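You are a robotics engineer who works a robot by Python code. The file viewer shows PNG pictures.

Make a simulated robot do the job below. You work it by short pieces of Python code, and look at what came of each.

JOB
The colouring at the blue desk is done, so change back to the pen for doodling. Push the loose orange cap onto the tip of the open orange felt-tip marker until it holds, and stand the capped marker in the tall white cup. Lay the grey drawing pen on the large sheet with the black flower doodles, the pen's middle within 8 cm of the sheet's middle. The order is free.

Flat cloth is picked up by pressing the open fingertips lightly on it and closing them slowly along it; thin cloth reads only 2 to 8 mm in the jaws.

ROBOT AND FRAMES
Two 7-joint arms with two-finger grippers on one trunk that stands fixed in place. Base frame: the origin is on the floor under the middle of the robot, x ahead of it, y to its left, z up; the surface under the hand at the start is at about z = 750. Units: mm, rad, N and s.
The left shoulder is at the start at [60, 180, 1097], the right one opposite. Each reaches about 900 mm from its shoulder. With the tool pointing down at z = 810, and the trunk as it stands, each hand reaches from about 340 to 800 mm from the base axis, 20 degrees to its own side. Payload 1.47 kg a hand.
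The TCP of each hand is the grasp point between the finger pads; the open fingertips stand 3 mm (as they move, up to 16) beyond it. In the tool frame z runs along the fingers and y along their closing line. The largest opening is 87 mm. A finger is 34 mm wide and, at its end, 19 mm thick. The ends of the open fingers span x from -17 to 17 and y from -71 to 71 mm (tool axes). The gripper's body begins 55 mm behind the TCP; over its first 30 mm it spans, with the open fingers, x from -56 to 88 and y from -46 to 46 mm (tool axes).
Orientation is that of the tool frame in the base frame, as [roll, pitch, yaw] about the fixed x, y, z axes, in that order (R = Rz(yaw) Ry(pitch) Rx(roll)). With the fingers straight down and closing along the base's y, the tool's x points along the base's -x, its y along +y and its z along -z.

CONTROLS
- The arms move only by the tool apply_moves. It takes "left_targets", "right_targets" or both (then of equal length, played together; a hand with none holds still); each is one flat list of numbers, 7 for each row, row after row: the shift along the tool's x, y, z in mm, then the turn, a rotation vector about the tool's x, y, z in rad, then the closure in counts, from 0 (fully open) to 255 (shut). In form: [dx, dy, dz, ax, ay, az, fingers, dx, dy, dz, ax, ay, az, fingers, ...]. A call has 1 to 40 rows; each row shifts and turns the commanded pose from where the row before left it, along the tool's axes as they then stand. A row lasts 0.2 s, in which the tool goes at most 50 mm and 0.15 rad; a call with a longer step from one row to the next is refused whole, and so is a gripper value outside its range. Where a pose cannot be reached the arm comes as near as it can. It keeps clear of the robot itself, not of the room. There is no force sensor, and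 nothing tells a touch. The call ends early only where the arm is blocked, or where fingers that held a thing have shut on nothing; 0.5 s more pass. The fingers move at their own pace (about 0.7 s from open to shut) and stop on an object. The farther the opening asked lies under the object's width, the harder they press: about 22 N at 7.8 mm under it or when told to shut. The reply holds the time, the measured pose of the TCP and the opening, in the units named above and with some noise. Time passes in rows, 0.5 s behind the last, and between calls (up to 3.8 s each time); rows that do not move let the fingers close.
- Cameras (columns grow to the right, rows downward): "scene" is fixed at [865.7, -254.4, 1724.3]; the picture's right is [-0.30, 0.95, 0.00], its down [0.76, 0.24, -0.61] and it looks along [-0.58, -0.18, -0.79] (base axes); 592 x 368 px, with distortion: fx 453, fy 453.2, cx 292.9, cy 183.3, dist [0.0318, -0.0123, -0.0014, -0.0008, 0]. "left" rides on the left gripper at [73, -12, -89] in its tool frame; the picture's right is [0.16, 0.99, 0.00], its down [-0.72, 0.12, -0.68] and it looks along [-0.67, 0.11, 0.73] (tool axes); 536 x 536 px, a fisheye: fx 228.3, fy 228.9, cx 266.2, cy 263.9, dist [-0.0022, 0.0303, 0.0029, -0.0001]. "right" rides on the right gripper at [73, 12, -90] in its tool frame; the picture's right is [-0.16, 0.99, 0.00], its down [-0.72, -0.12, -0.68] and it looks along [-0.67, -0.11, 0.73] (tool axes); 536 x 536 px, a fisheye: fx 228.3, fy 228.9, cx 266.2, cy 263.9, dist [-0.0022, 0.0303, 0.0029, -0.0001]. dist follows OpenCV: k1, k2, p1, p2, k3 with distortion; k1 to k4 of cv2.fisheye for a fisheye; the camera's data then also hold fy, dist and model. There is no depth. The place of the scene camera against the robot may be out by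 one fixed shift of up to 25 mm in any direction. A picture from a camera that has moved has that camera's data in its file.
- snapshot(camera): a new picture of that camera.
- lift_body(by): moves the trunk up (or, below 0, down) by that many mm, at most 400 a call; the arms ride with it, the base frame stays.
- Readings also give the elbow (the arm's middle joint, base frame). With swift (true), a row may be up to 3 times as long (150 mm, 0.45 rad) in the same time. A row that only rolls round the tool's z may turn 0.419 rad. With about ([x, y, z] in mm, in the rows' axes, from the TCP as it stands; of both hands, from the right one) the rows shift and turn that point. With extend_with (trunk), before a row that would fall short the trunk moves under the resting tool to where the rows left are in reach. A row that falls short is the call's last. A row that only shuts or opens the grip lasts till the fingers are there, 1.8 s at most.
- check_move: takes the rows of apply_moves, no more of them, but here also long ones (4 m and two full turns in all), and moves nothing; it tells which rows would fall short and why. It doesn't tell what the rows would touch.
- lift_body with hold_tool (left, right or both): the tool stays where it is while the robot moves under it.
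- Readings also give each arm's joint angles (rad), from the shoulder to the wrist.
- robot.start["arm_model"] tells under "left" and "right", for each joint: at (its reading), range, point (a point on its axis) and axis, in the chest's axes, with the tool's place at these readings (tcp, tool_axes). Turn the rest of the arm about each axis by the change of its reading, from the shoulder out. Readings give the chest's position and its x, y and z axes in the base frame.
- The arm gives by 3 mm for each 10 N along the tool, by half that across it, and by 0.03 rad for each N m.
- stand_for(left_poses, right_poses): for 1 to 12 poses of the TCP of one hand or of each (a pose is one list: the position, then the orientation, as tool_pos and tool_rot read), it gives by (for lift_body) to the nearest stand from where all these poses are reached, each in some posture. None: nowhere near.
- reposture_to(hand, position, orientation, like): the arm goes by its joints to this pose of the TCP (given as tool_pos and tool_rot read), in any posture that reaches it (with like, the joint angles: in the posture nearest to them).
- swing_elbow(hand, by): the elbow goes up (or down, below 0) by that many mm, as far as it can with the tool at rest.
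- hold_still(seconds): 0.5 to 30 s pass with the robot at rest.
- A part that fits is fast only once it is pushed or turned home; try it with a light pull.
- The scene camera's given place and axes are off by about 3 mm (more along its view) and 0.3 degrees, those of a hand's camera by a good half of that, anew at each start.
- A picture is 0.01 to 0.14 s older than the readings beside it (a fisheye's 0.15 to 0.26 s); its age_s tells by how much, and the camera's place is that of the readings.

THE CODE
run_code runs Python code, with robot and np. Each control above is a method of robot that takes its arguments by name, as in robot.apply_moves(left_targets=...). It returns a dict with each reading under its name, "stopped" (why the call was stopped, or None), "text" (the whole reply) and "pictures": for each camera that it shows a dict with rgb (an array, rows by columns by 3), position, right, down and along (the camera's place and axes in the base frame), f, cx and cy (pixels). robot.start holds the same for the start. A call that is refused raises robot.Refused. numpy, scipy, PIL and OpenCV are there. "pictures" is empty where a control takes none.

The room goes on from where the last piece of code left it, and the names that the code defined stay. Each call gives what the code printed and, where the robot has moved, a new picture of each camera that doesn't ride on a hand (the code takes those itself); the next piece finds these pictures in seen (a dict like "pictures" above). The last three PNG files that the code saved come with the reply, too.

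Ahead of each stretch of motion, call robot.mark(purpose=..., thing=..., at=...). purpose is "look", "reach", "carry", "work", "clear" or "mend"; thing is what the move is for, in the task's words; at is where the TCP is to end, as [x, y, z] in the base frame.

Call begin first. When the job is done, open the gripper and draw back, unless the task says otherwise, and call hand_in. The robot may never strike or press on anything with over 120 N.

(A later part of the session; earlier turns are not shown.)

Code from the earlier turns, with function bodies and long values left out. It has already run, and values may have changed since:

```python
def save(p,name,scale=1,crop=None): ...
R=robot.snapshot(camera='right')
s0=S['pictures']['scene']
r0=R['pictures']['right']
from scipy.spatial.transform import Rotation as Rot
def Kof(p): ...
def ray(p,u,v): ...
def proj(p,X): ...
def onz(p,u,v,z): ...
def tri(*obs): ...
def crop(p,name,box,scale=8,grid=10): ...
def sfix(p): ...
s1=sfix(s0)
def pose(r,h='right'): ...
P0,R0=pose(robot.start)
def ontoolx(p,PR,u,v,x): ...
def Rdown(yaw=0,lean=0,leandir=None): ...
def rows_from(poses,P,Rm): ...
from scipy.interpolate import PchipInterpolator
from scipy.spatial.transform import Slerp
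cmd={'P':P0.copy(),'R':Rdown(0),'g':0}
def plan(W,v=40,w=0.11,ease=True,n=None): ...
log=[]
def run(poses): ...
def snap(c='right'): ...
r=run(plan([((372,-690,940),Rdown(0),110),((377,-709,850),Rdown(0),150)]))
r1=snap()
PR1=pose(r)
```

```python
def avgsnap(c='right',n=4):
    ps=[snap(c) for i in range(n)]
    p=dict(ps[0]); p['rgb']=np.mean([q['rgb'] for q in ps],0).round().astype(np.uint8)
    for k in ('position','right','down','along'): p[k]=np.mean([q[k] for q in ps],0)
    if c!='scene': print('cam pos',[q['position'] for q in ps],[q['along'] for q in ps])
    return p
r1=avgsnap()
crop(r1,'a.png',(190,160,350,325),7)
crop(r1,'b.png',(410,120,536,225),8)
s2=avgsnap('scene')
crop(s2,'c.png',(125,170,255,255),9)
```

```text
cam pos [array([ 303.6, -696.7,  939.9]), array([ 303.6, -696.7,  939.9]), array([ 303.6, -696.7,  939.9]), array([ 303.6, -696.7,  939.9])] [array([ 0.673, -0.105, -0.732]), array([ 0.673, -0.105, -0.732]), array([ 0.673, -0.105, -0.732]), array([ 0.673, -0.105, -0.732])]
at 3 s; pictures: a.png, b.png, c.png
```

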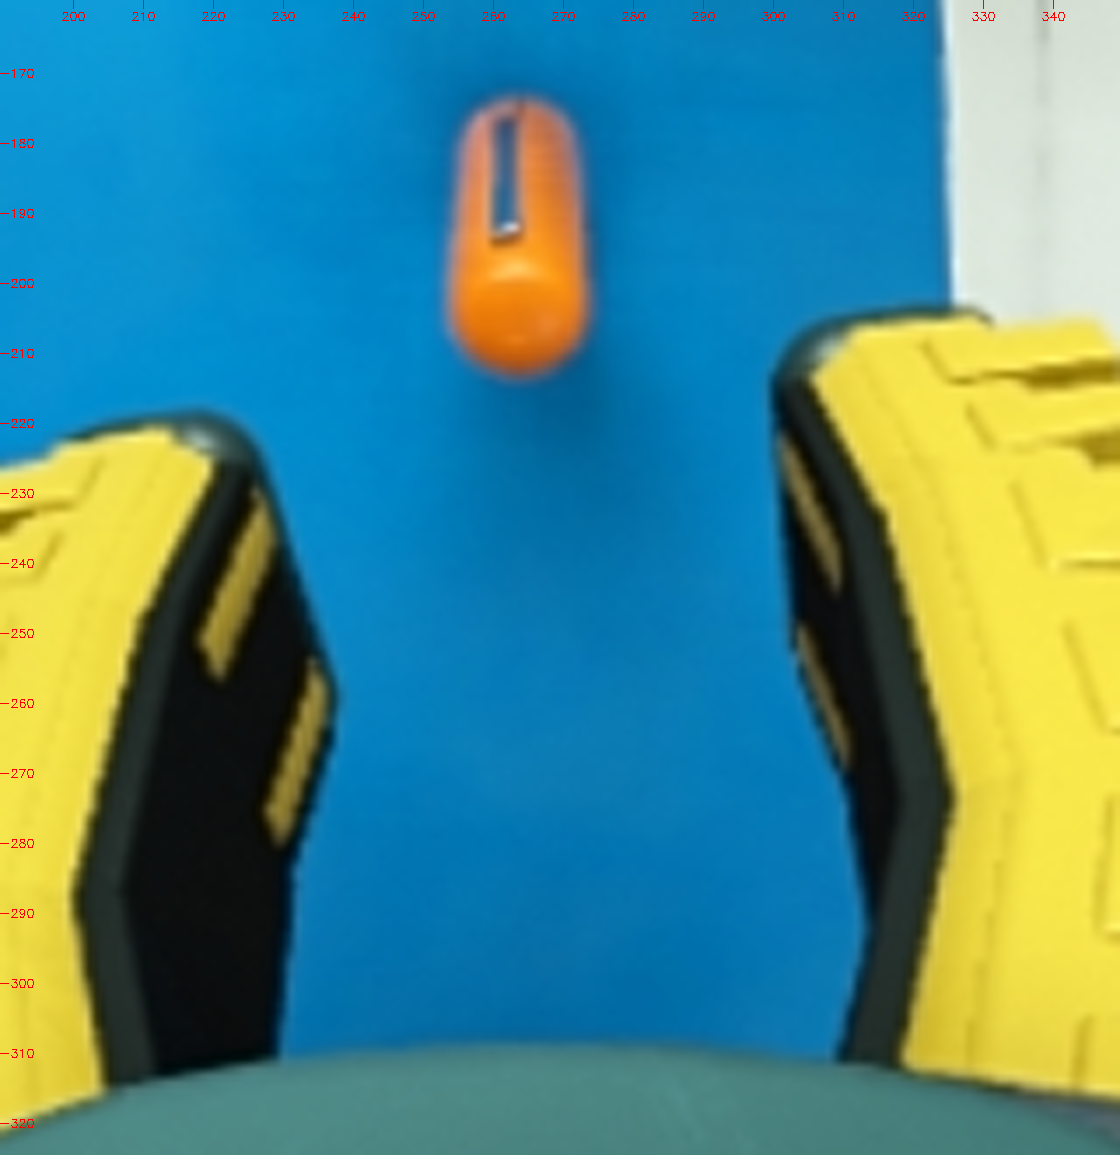

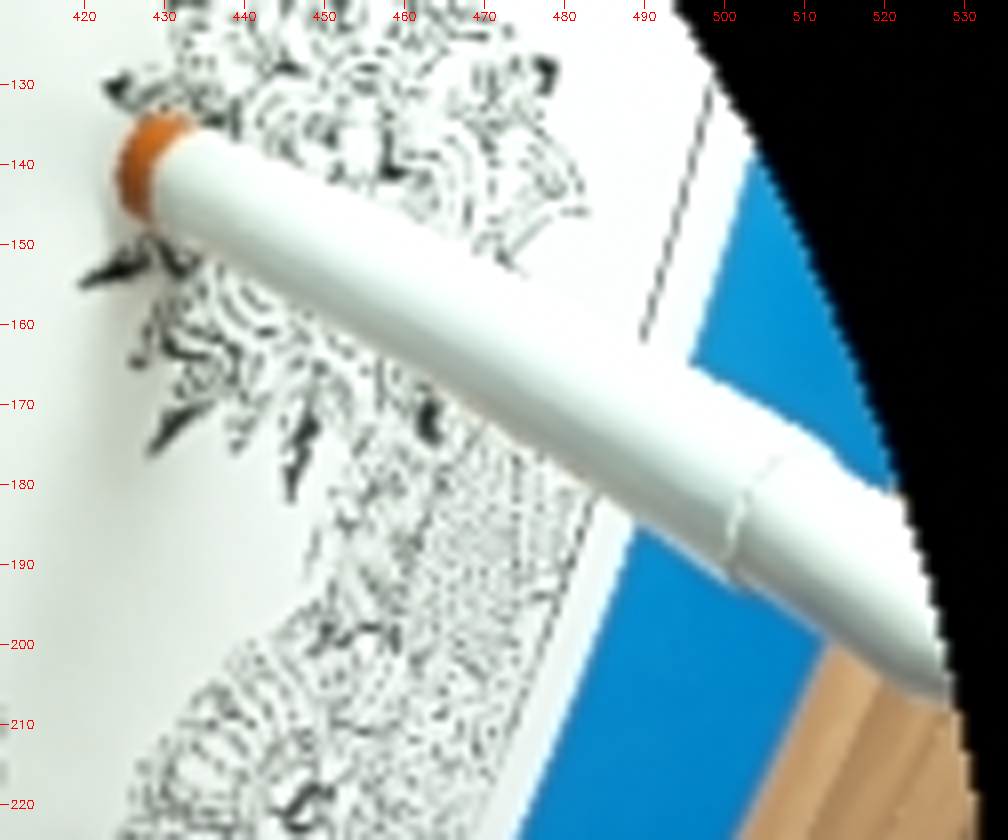

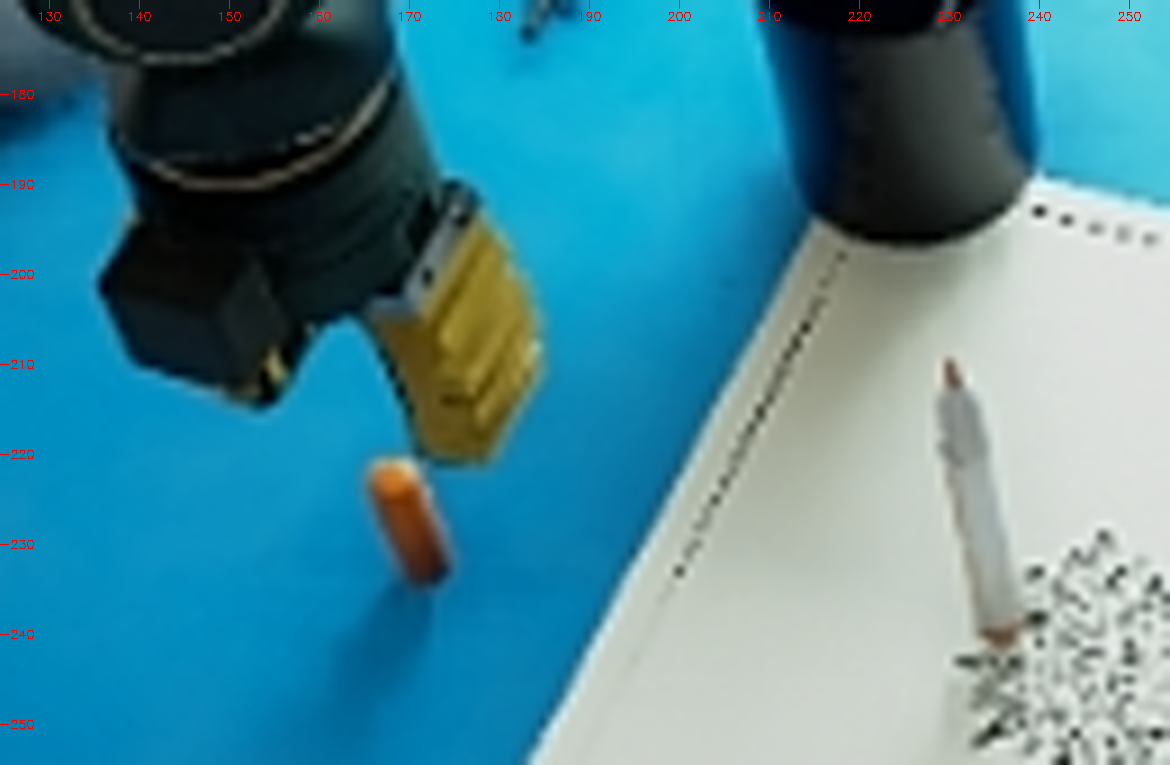

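```python
print('cap base',onz(r1,263.6,181.2,750),'top',tri((r1,263.5,204),(r0,163.6,183.3)),tri((r1,263.5,204),(s1,168.2,222.6)),tri((r1,263.5,204),(r0,163.6,183.3),(s1,168.2,222.6)))
print('cap base tri',tri((r1,263.6,181.2),(r0,171.4,175.3)),tri((r1,263.6,181.2),(s1,171.7,232.3)))
print('cap width',np.linalg.norm(onz(r1,253.3,204,793)-onz(r1,273.8,203,793)))
print('marker base',onz(r1,430.5,140.5,750),tri((r1,430.5,140.5),(r0,241,144.3)),tri((r1,430.5,140.5),(s1,235.5,239.3)))
def online(p,u,v,xy):
    o,d=ray(p,u,v); t=(np.array(xy)-o[:2])@d[:2]/(d[:2]@d[:2]); return (o+t*d).round(1)
for uv in [(430.5,140.5),(470,162),(496,165),(488.5,185),(507,183.5),(512,175),(502.5,193),(521,181),(513,199),(522,205)]: print(uv,online(r1,*uv,(347,-549.5)))
for uv in [(230,209.3),(230.5,212.7),(231,215.5),(232,220.5)]: print(uv,online(s2,*uv,(347,-549.5)))
for uv in [(225,226),(215,250),(207,287),(212,312),(301,214),(311,238),(318,273),(309,311),(220,226),(305,213),(200,287),(326,273)]: print(uv,ontoolx(r1,PR1,*uv,17))
for uv in [(237.5,260),(303,252)]: print(uv,ontoolx(r1,PR1,*uv,-17))
print('sheetB',tri((r1,463.7,251),(r0,303.2,203.3)),'flower',tri((r1,401.5,216.5),(r0,240.3,184.2)))
```

```text
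cap base [ 380.003 -710.817  750.   ] top (array([ 378.1, -709.9,  795. ]), [1.1, 1.1]) (array([ 378. , -709. ,  796.1]), [1.4, 1.4]) (array([ 377.6, -709.1,  795.6]), [1.7, 0.7, 1.2])
cap base tri (array([ 379.3, -710.6,  748.7]), [1.2, 1.2]) (array([ 378.7, -709.6,  751.7]), [1.3, 1.3])
cap width 14.776988871993177
marker base [ 349.545 -551.132  750.   ] (array([ 348.7, -550.2,  748.6]), [1.1, 1.1]) (array([ 349. , -549.9,  749.3]), [1.0, 1.0])
(430.5, 140.5) [ 349.8 -550.4  749. ]
(470, 162) [ 350.5 -550.6  804. ]
(496, 165) [ 343.4 -548.5  826.6]
(488.5, 185) [ 357.  -553.2  829.5]
(507, 183.5) [ 349.9 -550.4  841.4]
(512, 175) [ 343.8 -548.6  841.5]
(502.5, 193) [ 356.2 -552.8  842.4]
(521, 181) [ 344.1 -548.7  849.3]
(513, 199) [ 355.4 -552.5  851.4]
(522, 205) [ 355.1 -552.4  858.9]
(230, 209.3) [ 346.8 -549.1  880.3]
(230.5, 212.7) [ 347.  -549.4  866.6]
(231, 215.5) [ 347.  -549.5  855.1]
(232, 220.5) [ 347.  -549.5  833.8]
(225, 226) [ 17.  -15.4   0.5]
(215, 250) [ 17.  -17.2 -17.1]
(207, 287) [ 17.  -16.7 -37.7]
(212, 312) [ 17.  -12.9 -48.8]
(301, 214) [17.  20.9  1.8]
(311, 238) [ 17.   22.6 -17.3]
(318, 273) [ 17.   22.2 -36.8]
(309, 311) [ 17.   17.2 -51.6]
(220, 226) [ 17.  -18.    1.2]
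(305, 213) [17.  22.8  2.3]
(200, 287) [ 17.  -19.5 -37.4]
(326, 273) [ 17.   24.8 -37.2]
(237.5, 260) [-17.  -18.9  14.2]
(303, 252) [-17.   21.4  14.3]
sheetB (array([ 498.2, -443. ,  748. ]), [1.0, 1.0]) flower (array([ 432.2, -569.4,  749. ]), [1.0, 1.0])
at 3 s; pictures: none, as the robot has not moved
```

```python
robot.mark(purpose='reach',thing='orange cap',at=[379,-711,787])
r=run(plan([((379.3,-711.2,787),Rdown(0),170)],v=25))
r2=avgsnap(n=3); PR2=pose(r)
save(r2,'r.png',2)
crop(r2,'a.png',(190,160,350,325),7)
```

```text
stopped None t 4.6 cmd [ 379.3 -711.2  787. ] meas [ 381.  -711.6  786. ] rot err [ 0.005 -0.001  0.001] gap 31.5 q [0.955, 0.925, -0.157, 1.122, -0.068, 0.801, -0.993] chest [30.3, 0.7, 1098.0]
cam pos [array([ 305.8, -698.7,  876.3]), array([ 305.8, -698.7,  876.3]), array([ 305.8, -698.7,  876.3])] [array([ 0.67 , -0.103, -0.735]), array([ 0.67 , -0.103, -0.735]), array([ 0.67 , -0.103, -0.735])]
at 5 s; pictures: scene, r.png, a.png
```

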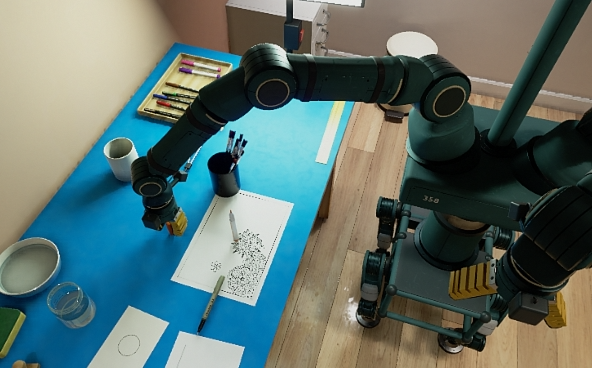

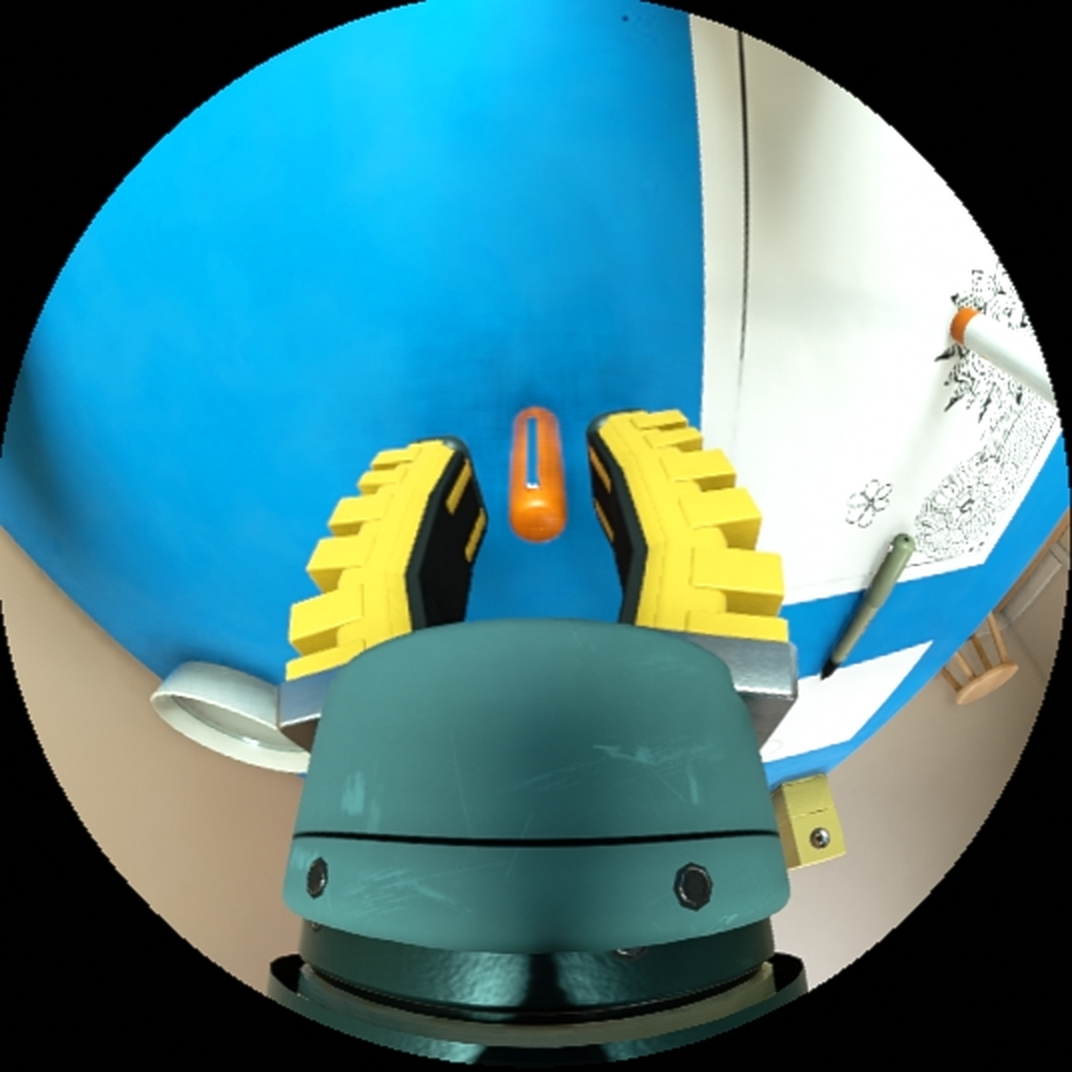

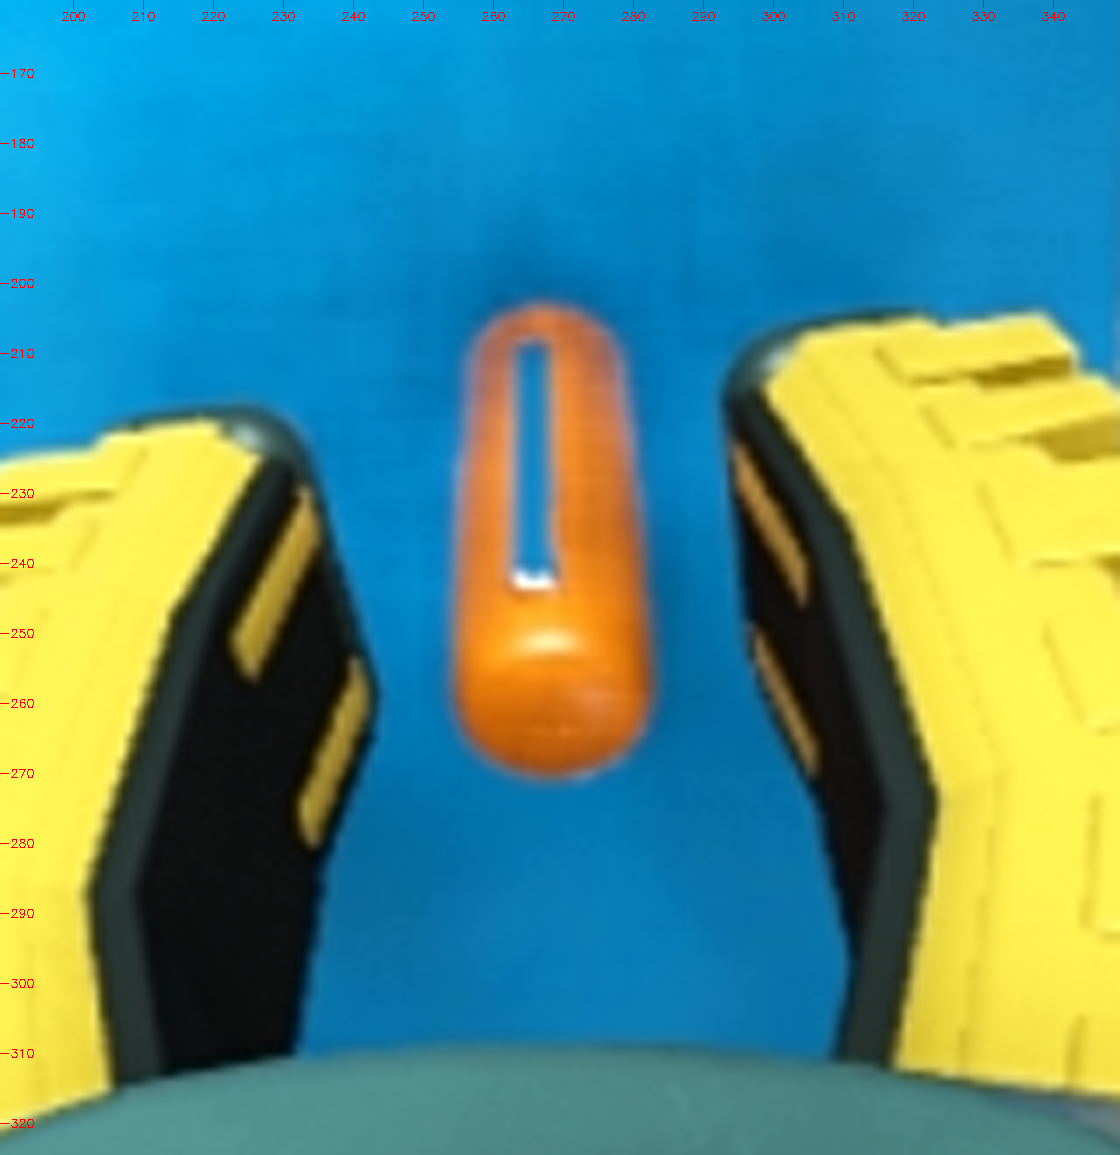

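```python
print('top',tri((r1,263.5,204),(r2,268.4,258.5)),'base',tri((r1,263.6,181.2),(r2,267.3,212.5)),onz(r2,267.3,212.5,749),onz(r2,268.4,258.5,794))
robot.mark(purpose='reach',thing='orange cap',at=[379,-711,787])
r=run([(cmd['P'],cmd['R'],g) for g in (190,205,220,255)])
r3=avgsnap(n=3); PR3=pose(r)
crop(r3,'a.png',(190,160,350,325),7)
```

```text
top (array([ 383.2, -710.3,  787.5]), [0.8, 0.8]) base (array([ 386., -711.,  735.]), [0.9, 0.9]) [ 378.11  -708.993  749.   ] [ 377.567 -708.7    794.   ]
stopped None t 5.8 cmd [ 379.3 -711.2  787. ] meas [ 379.9 -711.4  785.9] rot err [ 0.005 -0.001  0.001] gap 5.0 q [0.955, 0.923, -0.157, 1.124, -0.068, 0.801, -0.993] chest [30.2, 1.0, 1098.0]
cam pos [array([ 306.3, -699.3,  876.4]), array([ 306.3, -699.3,  876.4]), array([ 306.3, -699.3,  876.4])] [array([ 0.672, -0.104, -0.733]), array([ 0.672, -0.104, -0.733]), array([ 0.672, -0.104, -0.733])]
at 6 s; pictures: scene, a.png
```

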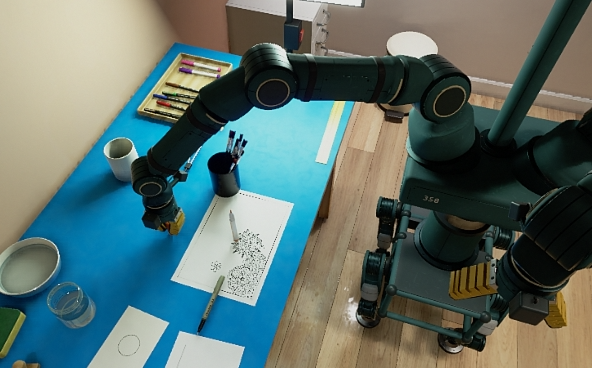

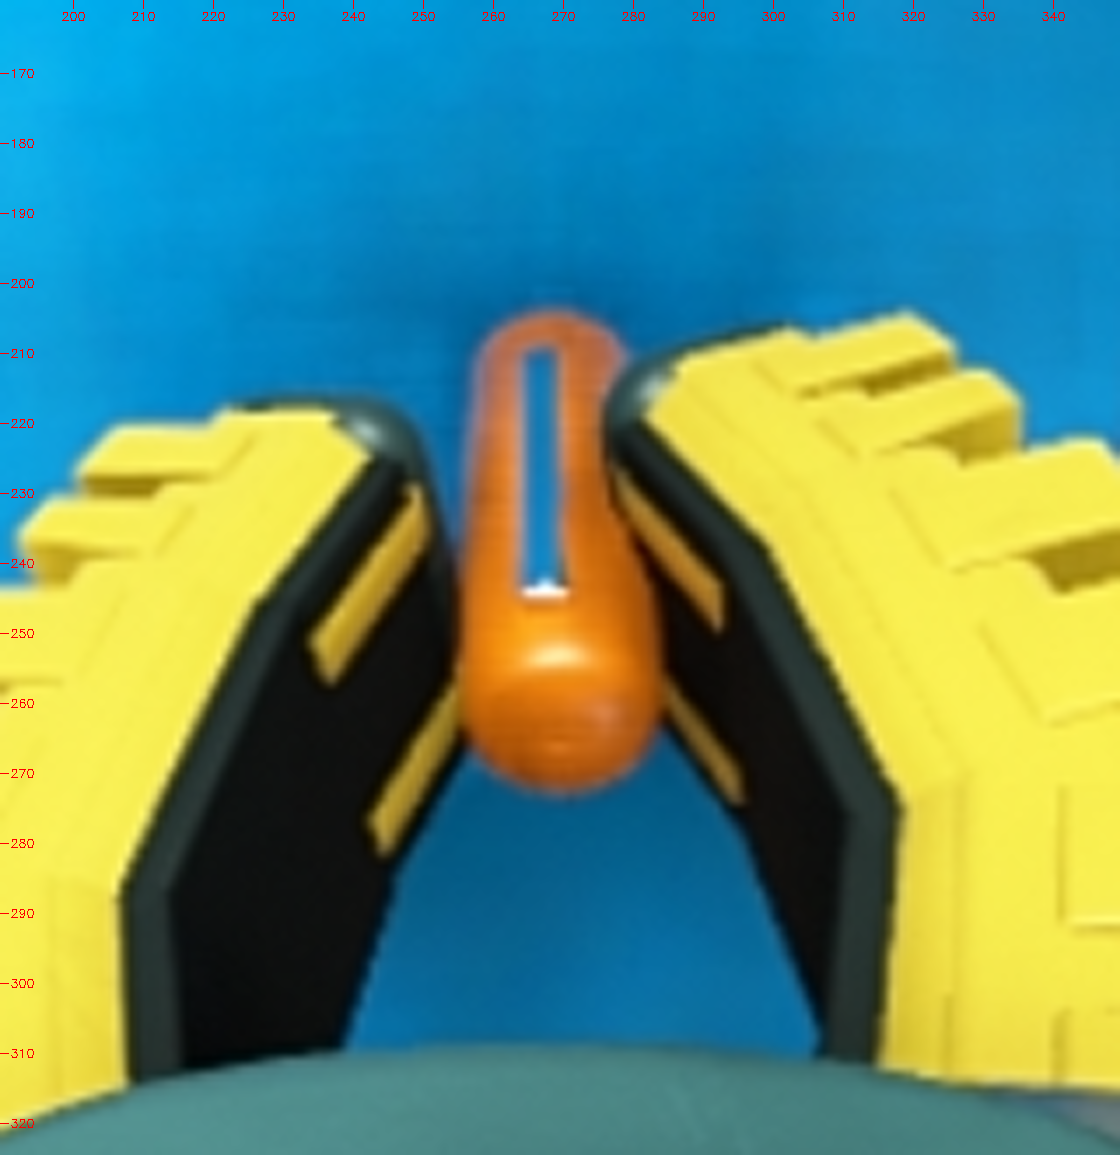

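```python
robot.mark(purpose='carry',thing='orange cap',at=[349,-552,928])
r=run(plan([((378,-705,845),Rdown(0),255),((363,-630,932),Rdown(0),255),((349.3,-551.6,928),Rdown(0),255)],v=32))
r4=avgsnap(n=3); PR4=pose(r); s4=avgsnap('scene')
save(r4,'r.png',2)
crop(r4,'a.png',(205,130,330,290),7)
crop(s4,'c.png',(190,150,270,250),11)
```

```text
stopped None t 8.5 cmd [ 349.3 -551.6  928. ] meas [ 348.7 -552.2  930.1] rot err [ 0.003 -0.001  0.001] gap 3.6 q [0.668, 0.36, -0.243, 1.885, -0.222, 0.646, -0.726] chest [30.3, 0.7, 1098.0]
cam pos [array([ 277.4, -540.2, 1018.8]), array([ 277.4, -540.2, 1018.8]), array([ 277.4, -540.2, 1018.8])] [array([ 0.672, -0.104, -0.733]), array([ 0.672, -0.104, -0.733]), array([ 0.672, -0.104, -0.733])]
at 9 s; pictures: scene, r.png, a.png, c.png
```

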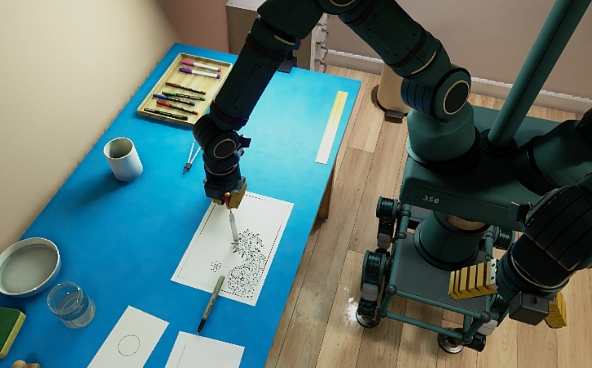

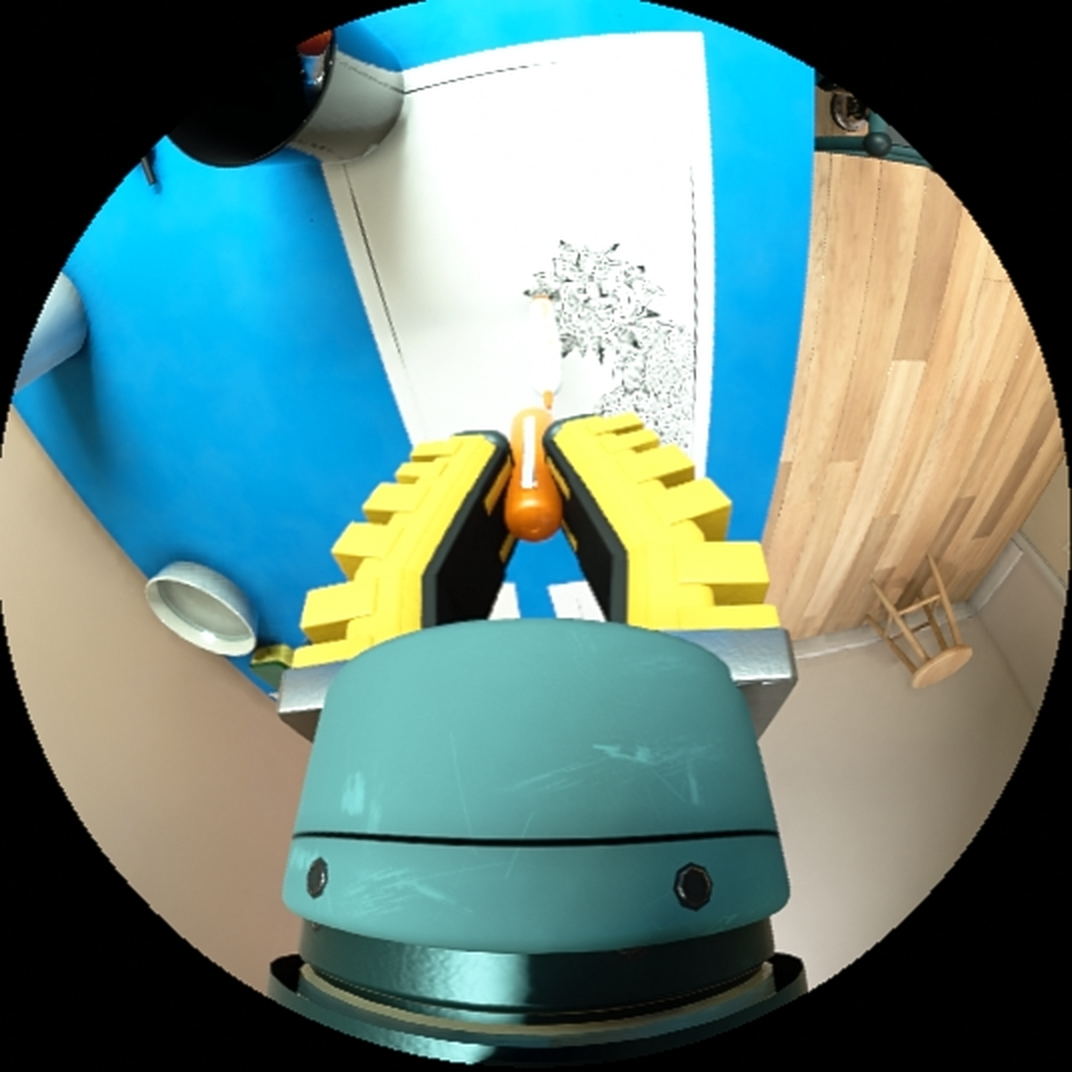

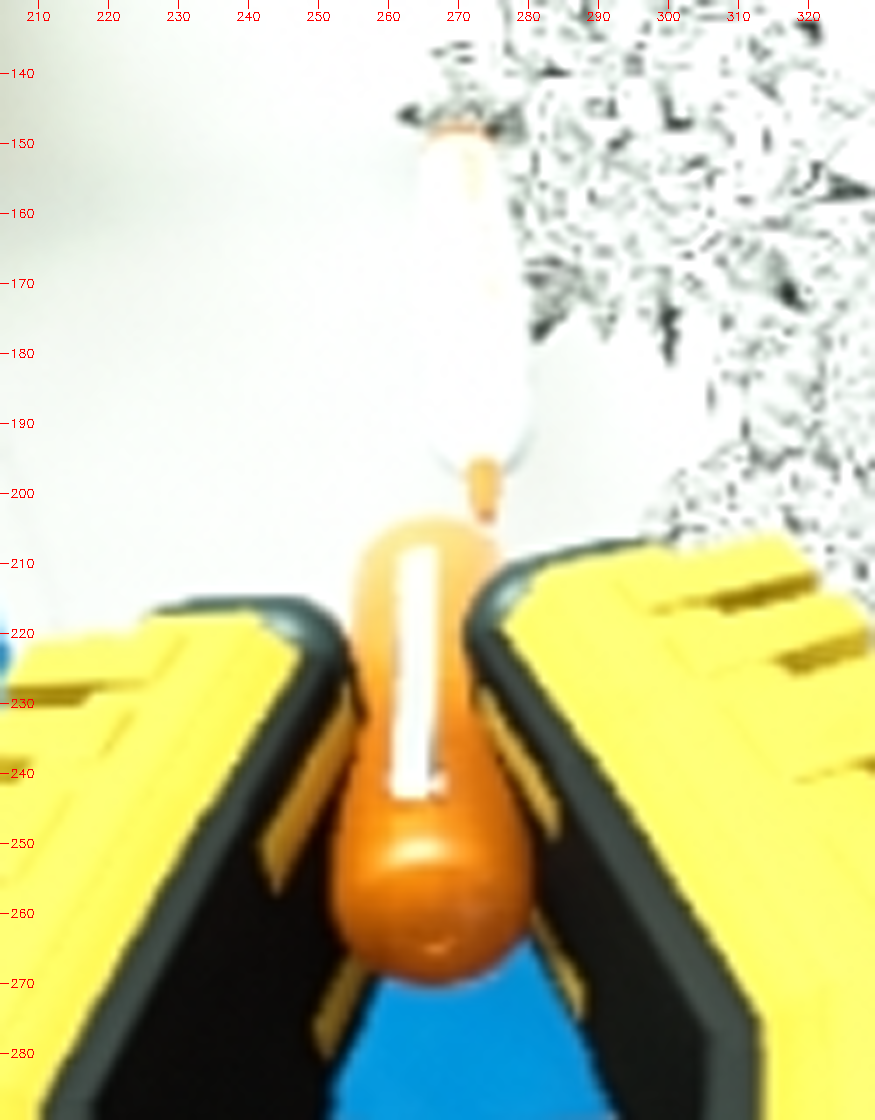

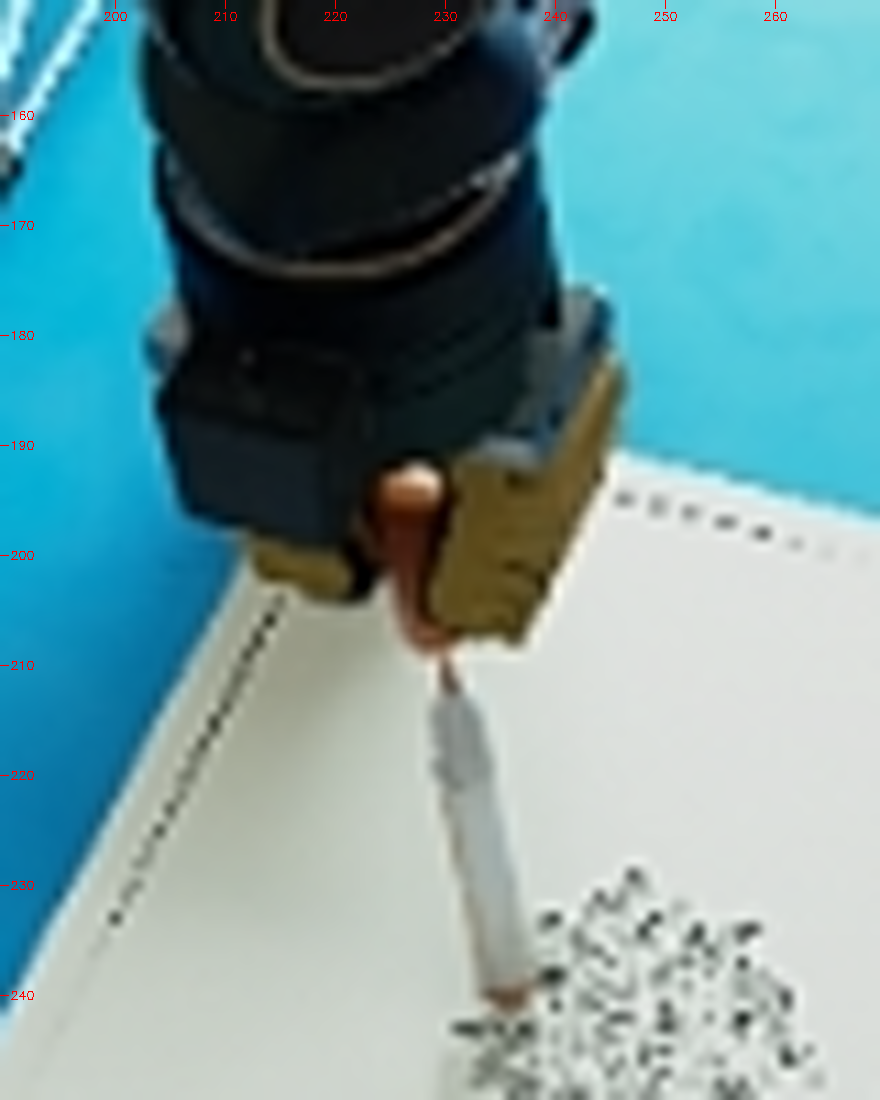

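```python
print('tip',tri((r4,274,203.8),(s4,230,209.3)),onz(r4,274,203.8,879))
print('base',onz(r4,270.3,151.8,749))
print('cap top',tri((r4,266.4,259),(s4,226.7,193.8)),onz(r4,266.3,257.5,794+142.5),'mouth',onz(r4,266.2,213,749+142.5), onz(s4,228.8,206.8,891.5))
for z in (749,841,866,880,891.5,937): print(z,proj(s4,(347,-549.3,z)),proj(r4,(349,-546,z)))
print('flower/sheet', onz(r4,351.5,15.5,749), onz(r4,262.5,146,749),onz(r1,423.7,130.3,749),onz(r0,236.2,140.3,749))
crop(r4,'a.png',(245,175,295,225),18)
crop(s4,'c.png',(212,185,247,225),22,5)
```

```text
tip (array([ 348.8, -546.8,  884. ]), [1.0, 1.0]) [ 351.078 -546.05   879.   ]
base [ 348.748 -545.8    749.   ]
cap top (array([ 346.8, -550.3,  939.5]), [0.6, 0.6]) [ 348.696 -551.215  936.5  ] mouth [ 350.335 -551.379  891.5  ] [ 347.987 -550.173  891.5  ]
749 [235.702 239.028] [270.156 152.035]
841 [231.751 218.861] [272.211 180.417]
866 [230.579 212.89 ] [273.094 193.11 ]
880 [229.903 209.445] [273.686 201.824]
891.5 [229.336 206.559] [274.238 210.091]
937 [226.987 194.611] [277.202 257.369]
flower/sheet [ 200.789 -439.766  749.   ] [ 340.196 -553.657  749.   ] [ 340.515 -559.744  749.   ] [ 337.724 -557.506  749.   ]
at 9 s; pictures: a.png, c.png
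```

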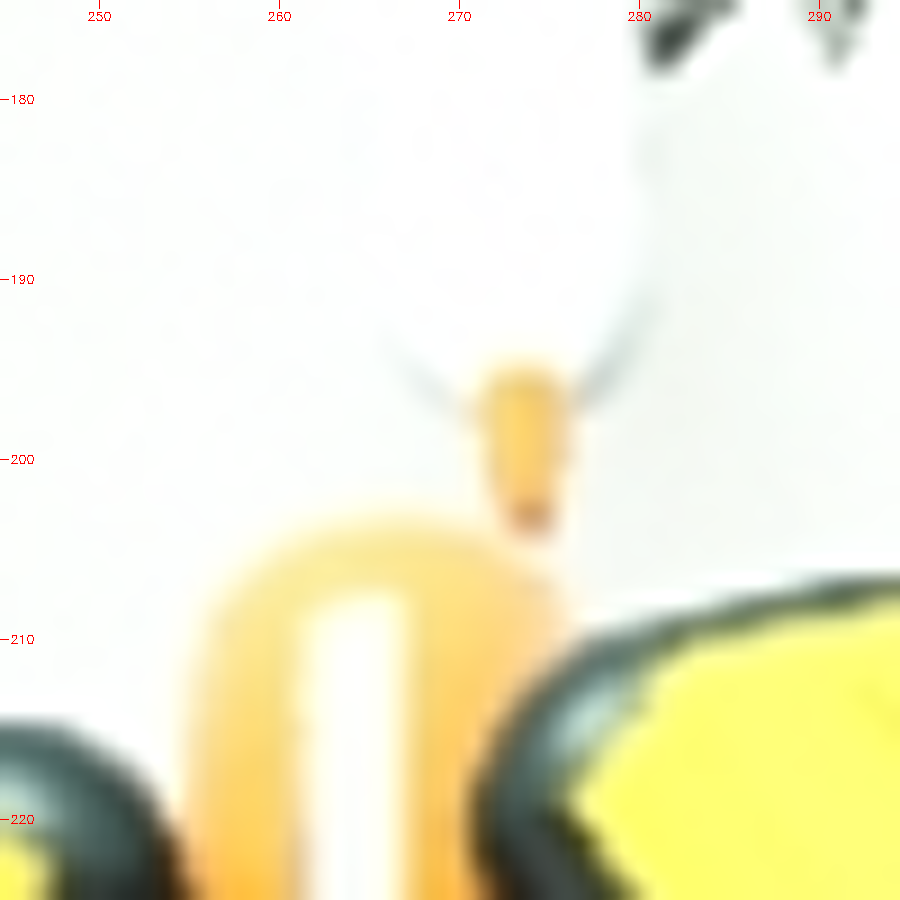

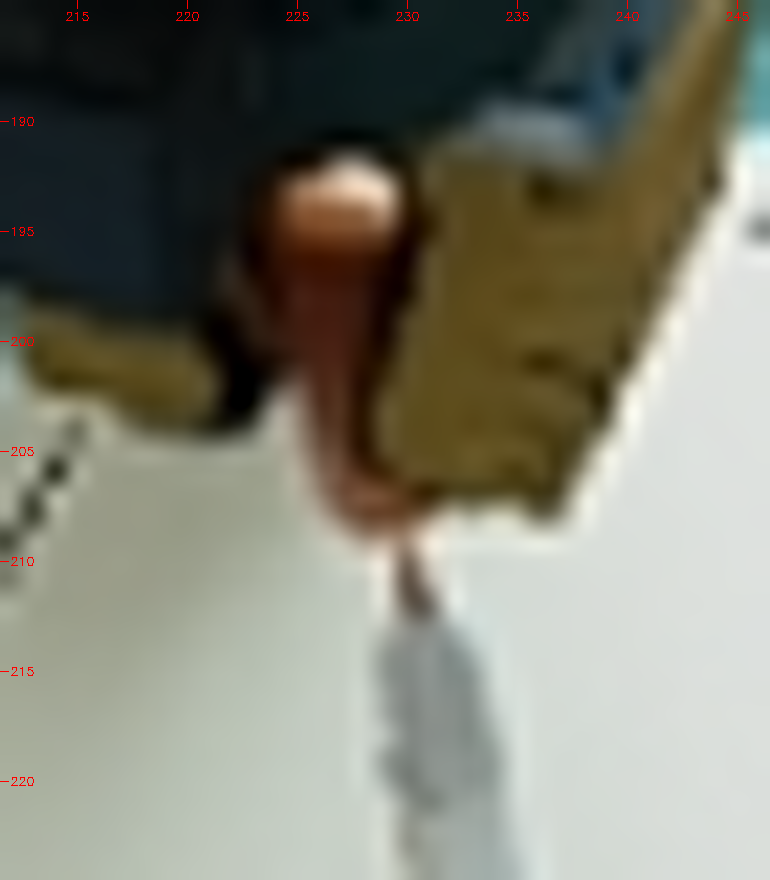

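```python
r5=avgsnap(n=2); s5=avgsnap('scene')
print(r5['age_s'])
crop(r5,'b.png',(205,130,330,290),7)
crop(r5,'a.png',(245,175,295,225),18)
crop(s5,'c.png',(212,185,247,225),22,5)
```

```text
cam pos [array([ 277.4, -540.2, 1018.8]), array([ 277.4, -540.2, 1018.8])] [array([ 0.672, -0.104, -0.733]), array([ 0.672, -0.104, -0.733])]
0.228
at 9 s; pictures: b.png, a.png, c.png
```

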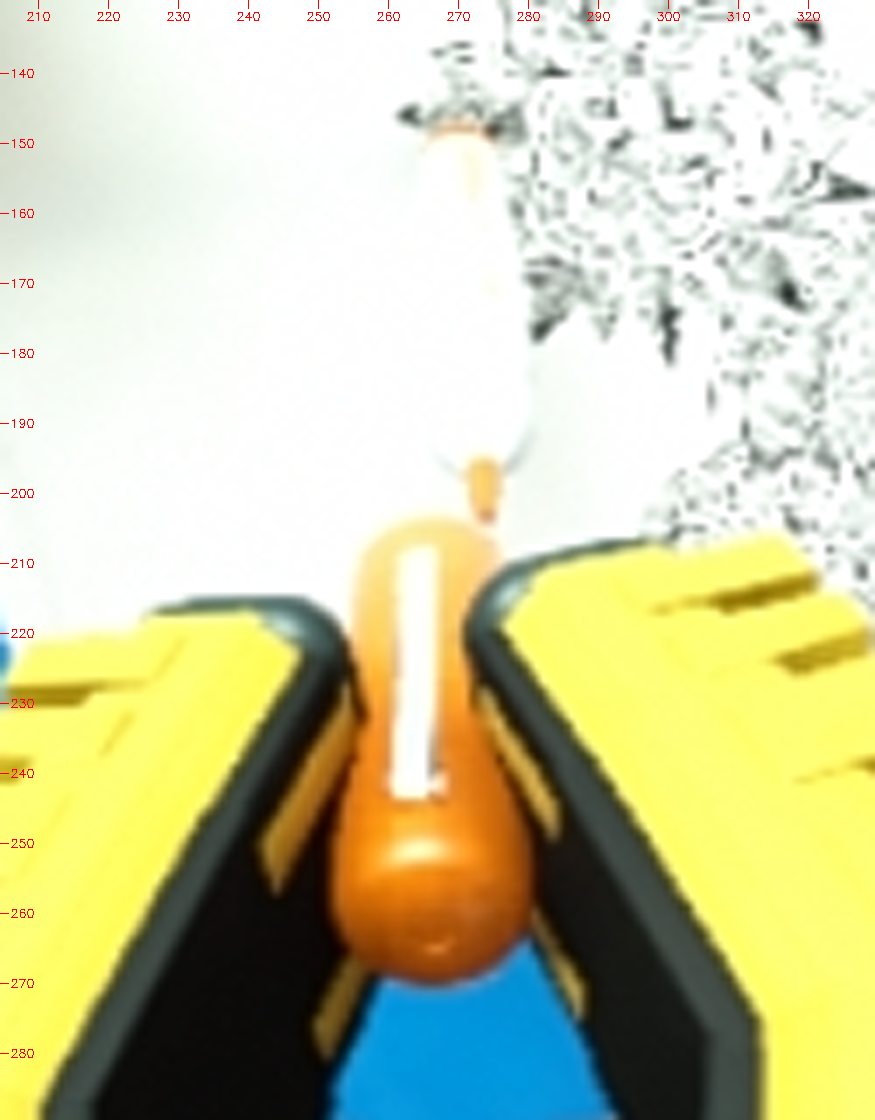

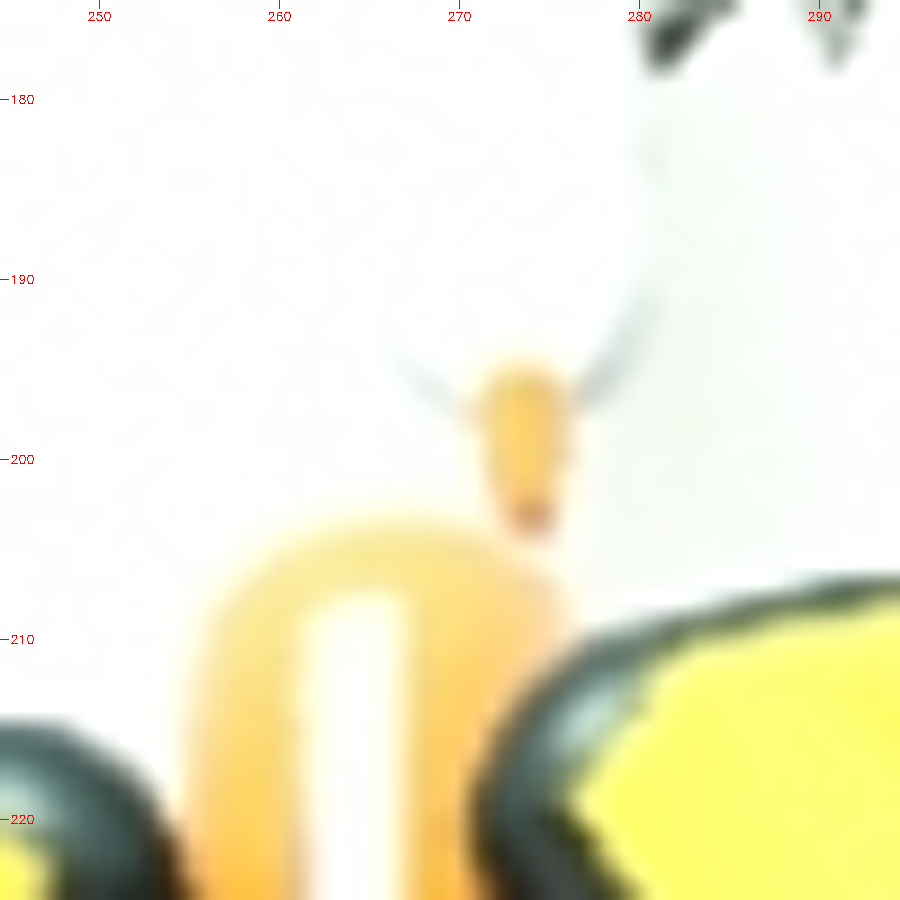

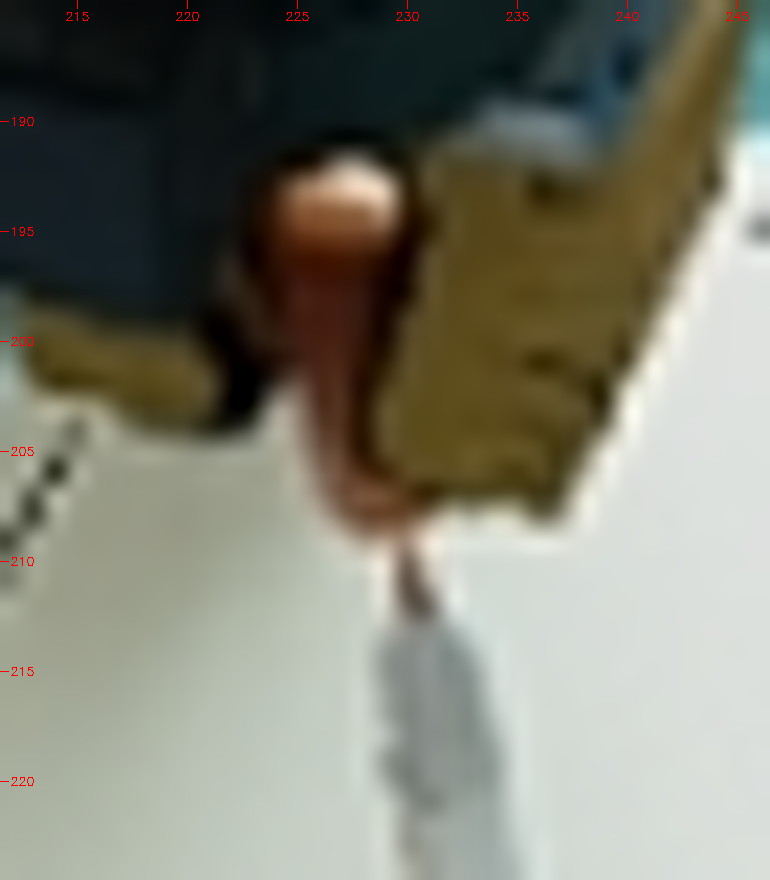

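```python
r=robot.hold_still(seconds=0.5); print(r['clock'],pose(r)[0],r['right_finger_gap'])
r5=avgsnap(n=2); s5=avgsnap('scene')
crop(r5,'b.png',(205,130,330,290),7)
crop(r5,'a.png',(245,175,295,225),18)
crop(s5,'c.png',(212,185,247,225),22,5)
```

```text
9.0 [ 348.9 -552.4  929.8] 3.6
cam pos [array([ 277.7, -540.6, 1018.5]), array([ 277.7, -540.6, 1018.5])] [array([ 0.672, -0.103, -0.734]), array([ 0.672, -0.103, -0.734])]
at 9 s; pictures: scene, b.png, a.png, c.png
```

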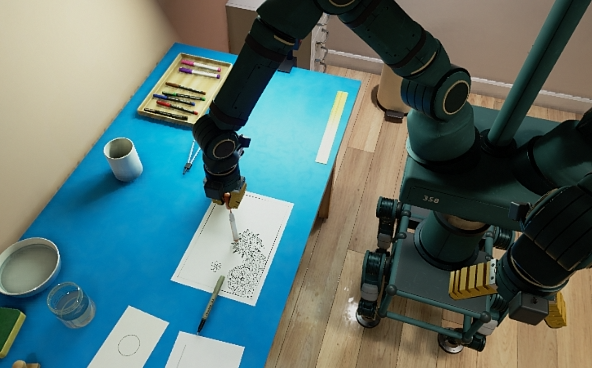

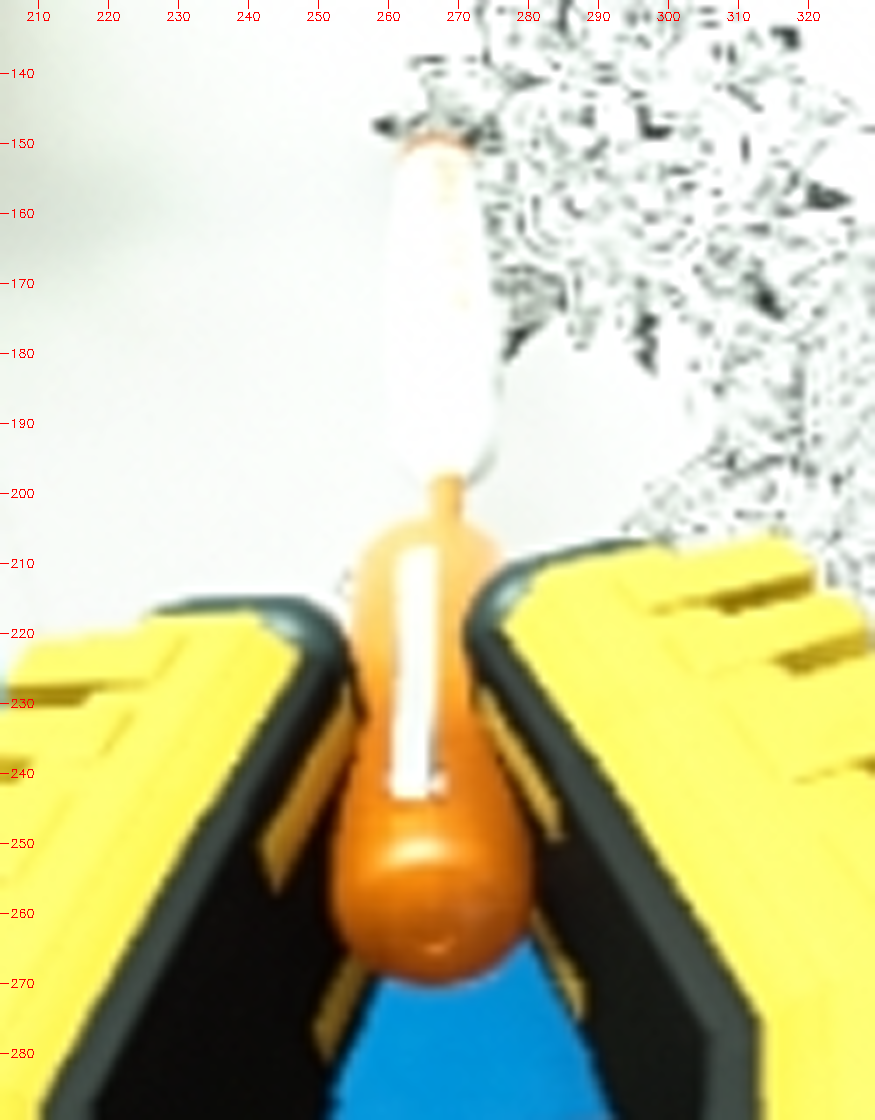

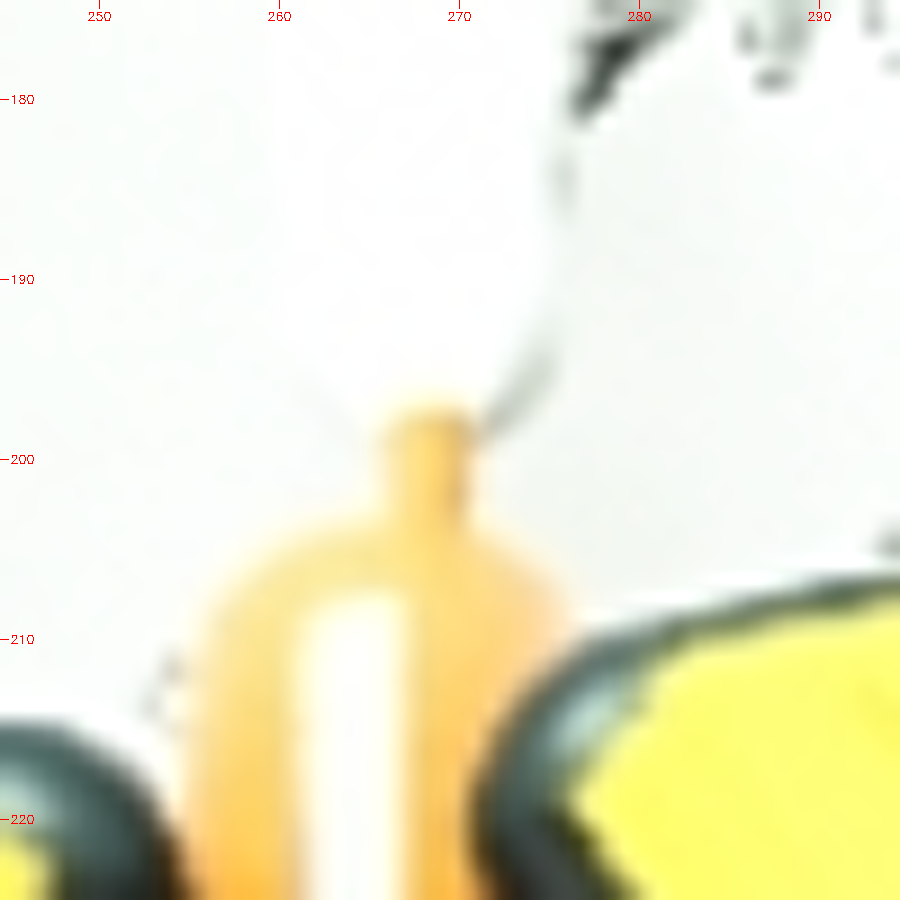

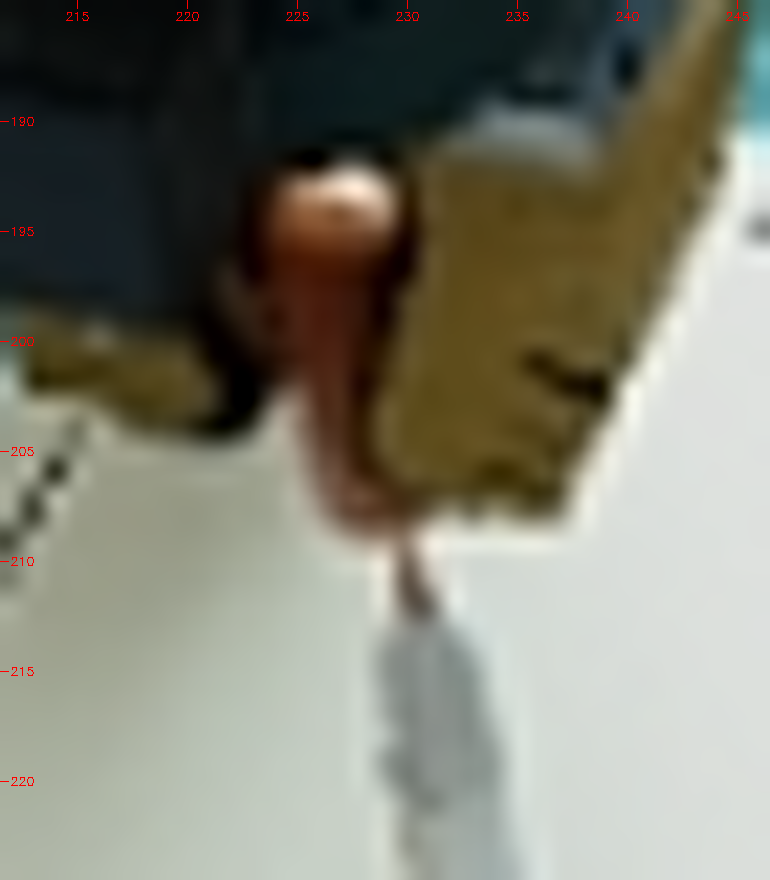

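```python
print(onz(r5,266.8,153,749),online(r5,268.3,200,(350,-549.5)),onz(r5,266.2,213,891.3),onz(r5,266.3,257.5,936.3))
robot.mark(purpose='work',thing='orange cap',at=[349,-550,898])
Rd=Rdown(0)
r=run([((349.3,-550.3,925),Rd,255),((349.3,-549.8,919),Rd,255),((349.3,-549.8,911),Rd,255),((349.3,-549.8,903),Rd,255),((349.3,-549.8,898),Rd,255),((349.3,-549.8,898),Rd,255)])
r6=avgsnap(n=2); s6=avgsnap('scene')
crop(r6,'b.png',(205,130,330,290),7)
crop(s6,'c.png',(212,190,252,250),18,5)
```

```text
[ 349.694 -550.116  749.   ] [ 349.9 -549.9  874.4] [ 350.499 -551.586  891.3  ] [ 348.839 -551.474  936.3  ]
stopped None t 10.6 cmd [ 349.3 -549.8  898. ] meas [ 348.2 -551.9  896.9] rot err [ 0.005 -0.001  0.001] gap 3.6 q [0.689, 0.424, -0.241, 1.894, -0.215, 0.572, -0.733] chest [30.4, 0.6, 1098.0]
cam pos [array([ 274.1, -538.7,  985.6]), array([ 274.1, -538.7,  985.6])] [array([ 0.67 , -0.104, -0.735]), array([ 0.67 , -0.104, -0.735])]
at 11 s; pictures: scene, b.png, c.png
```

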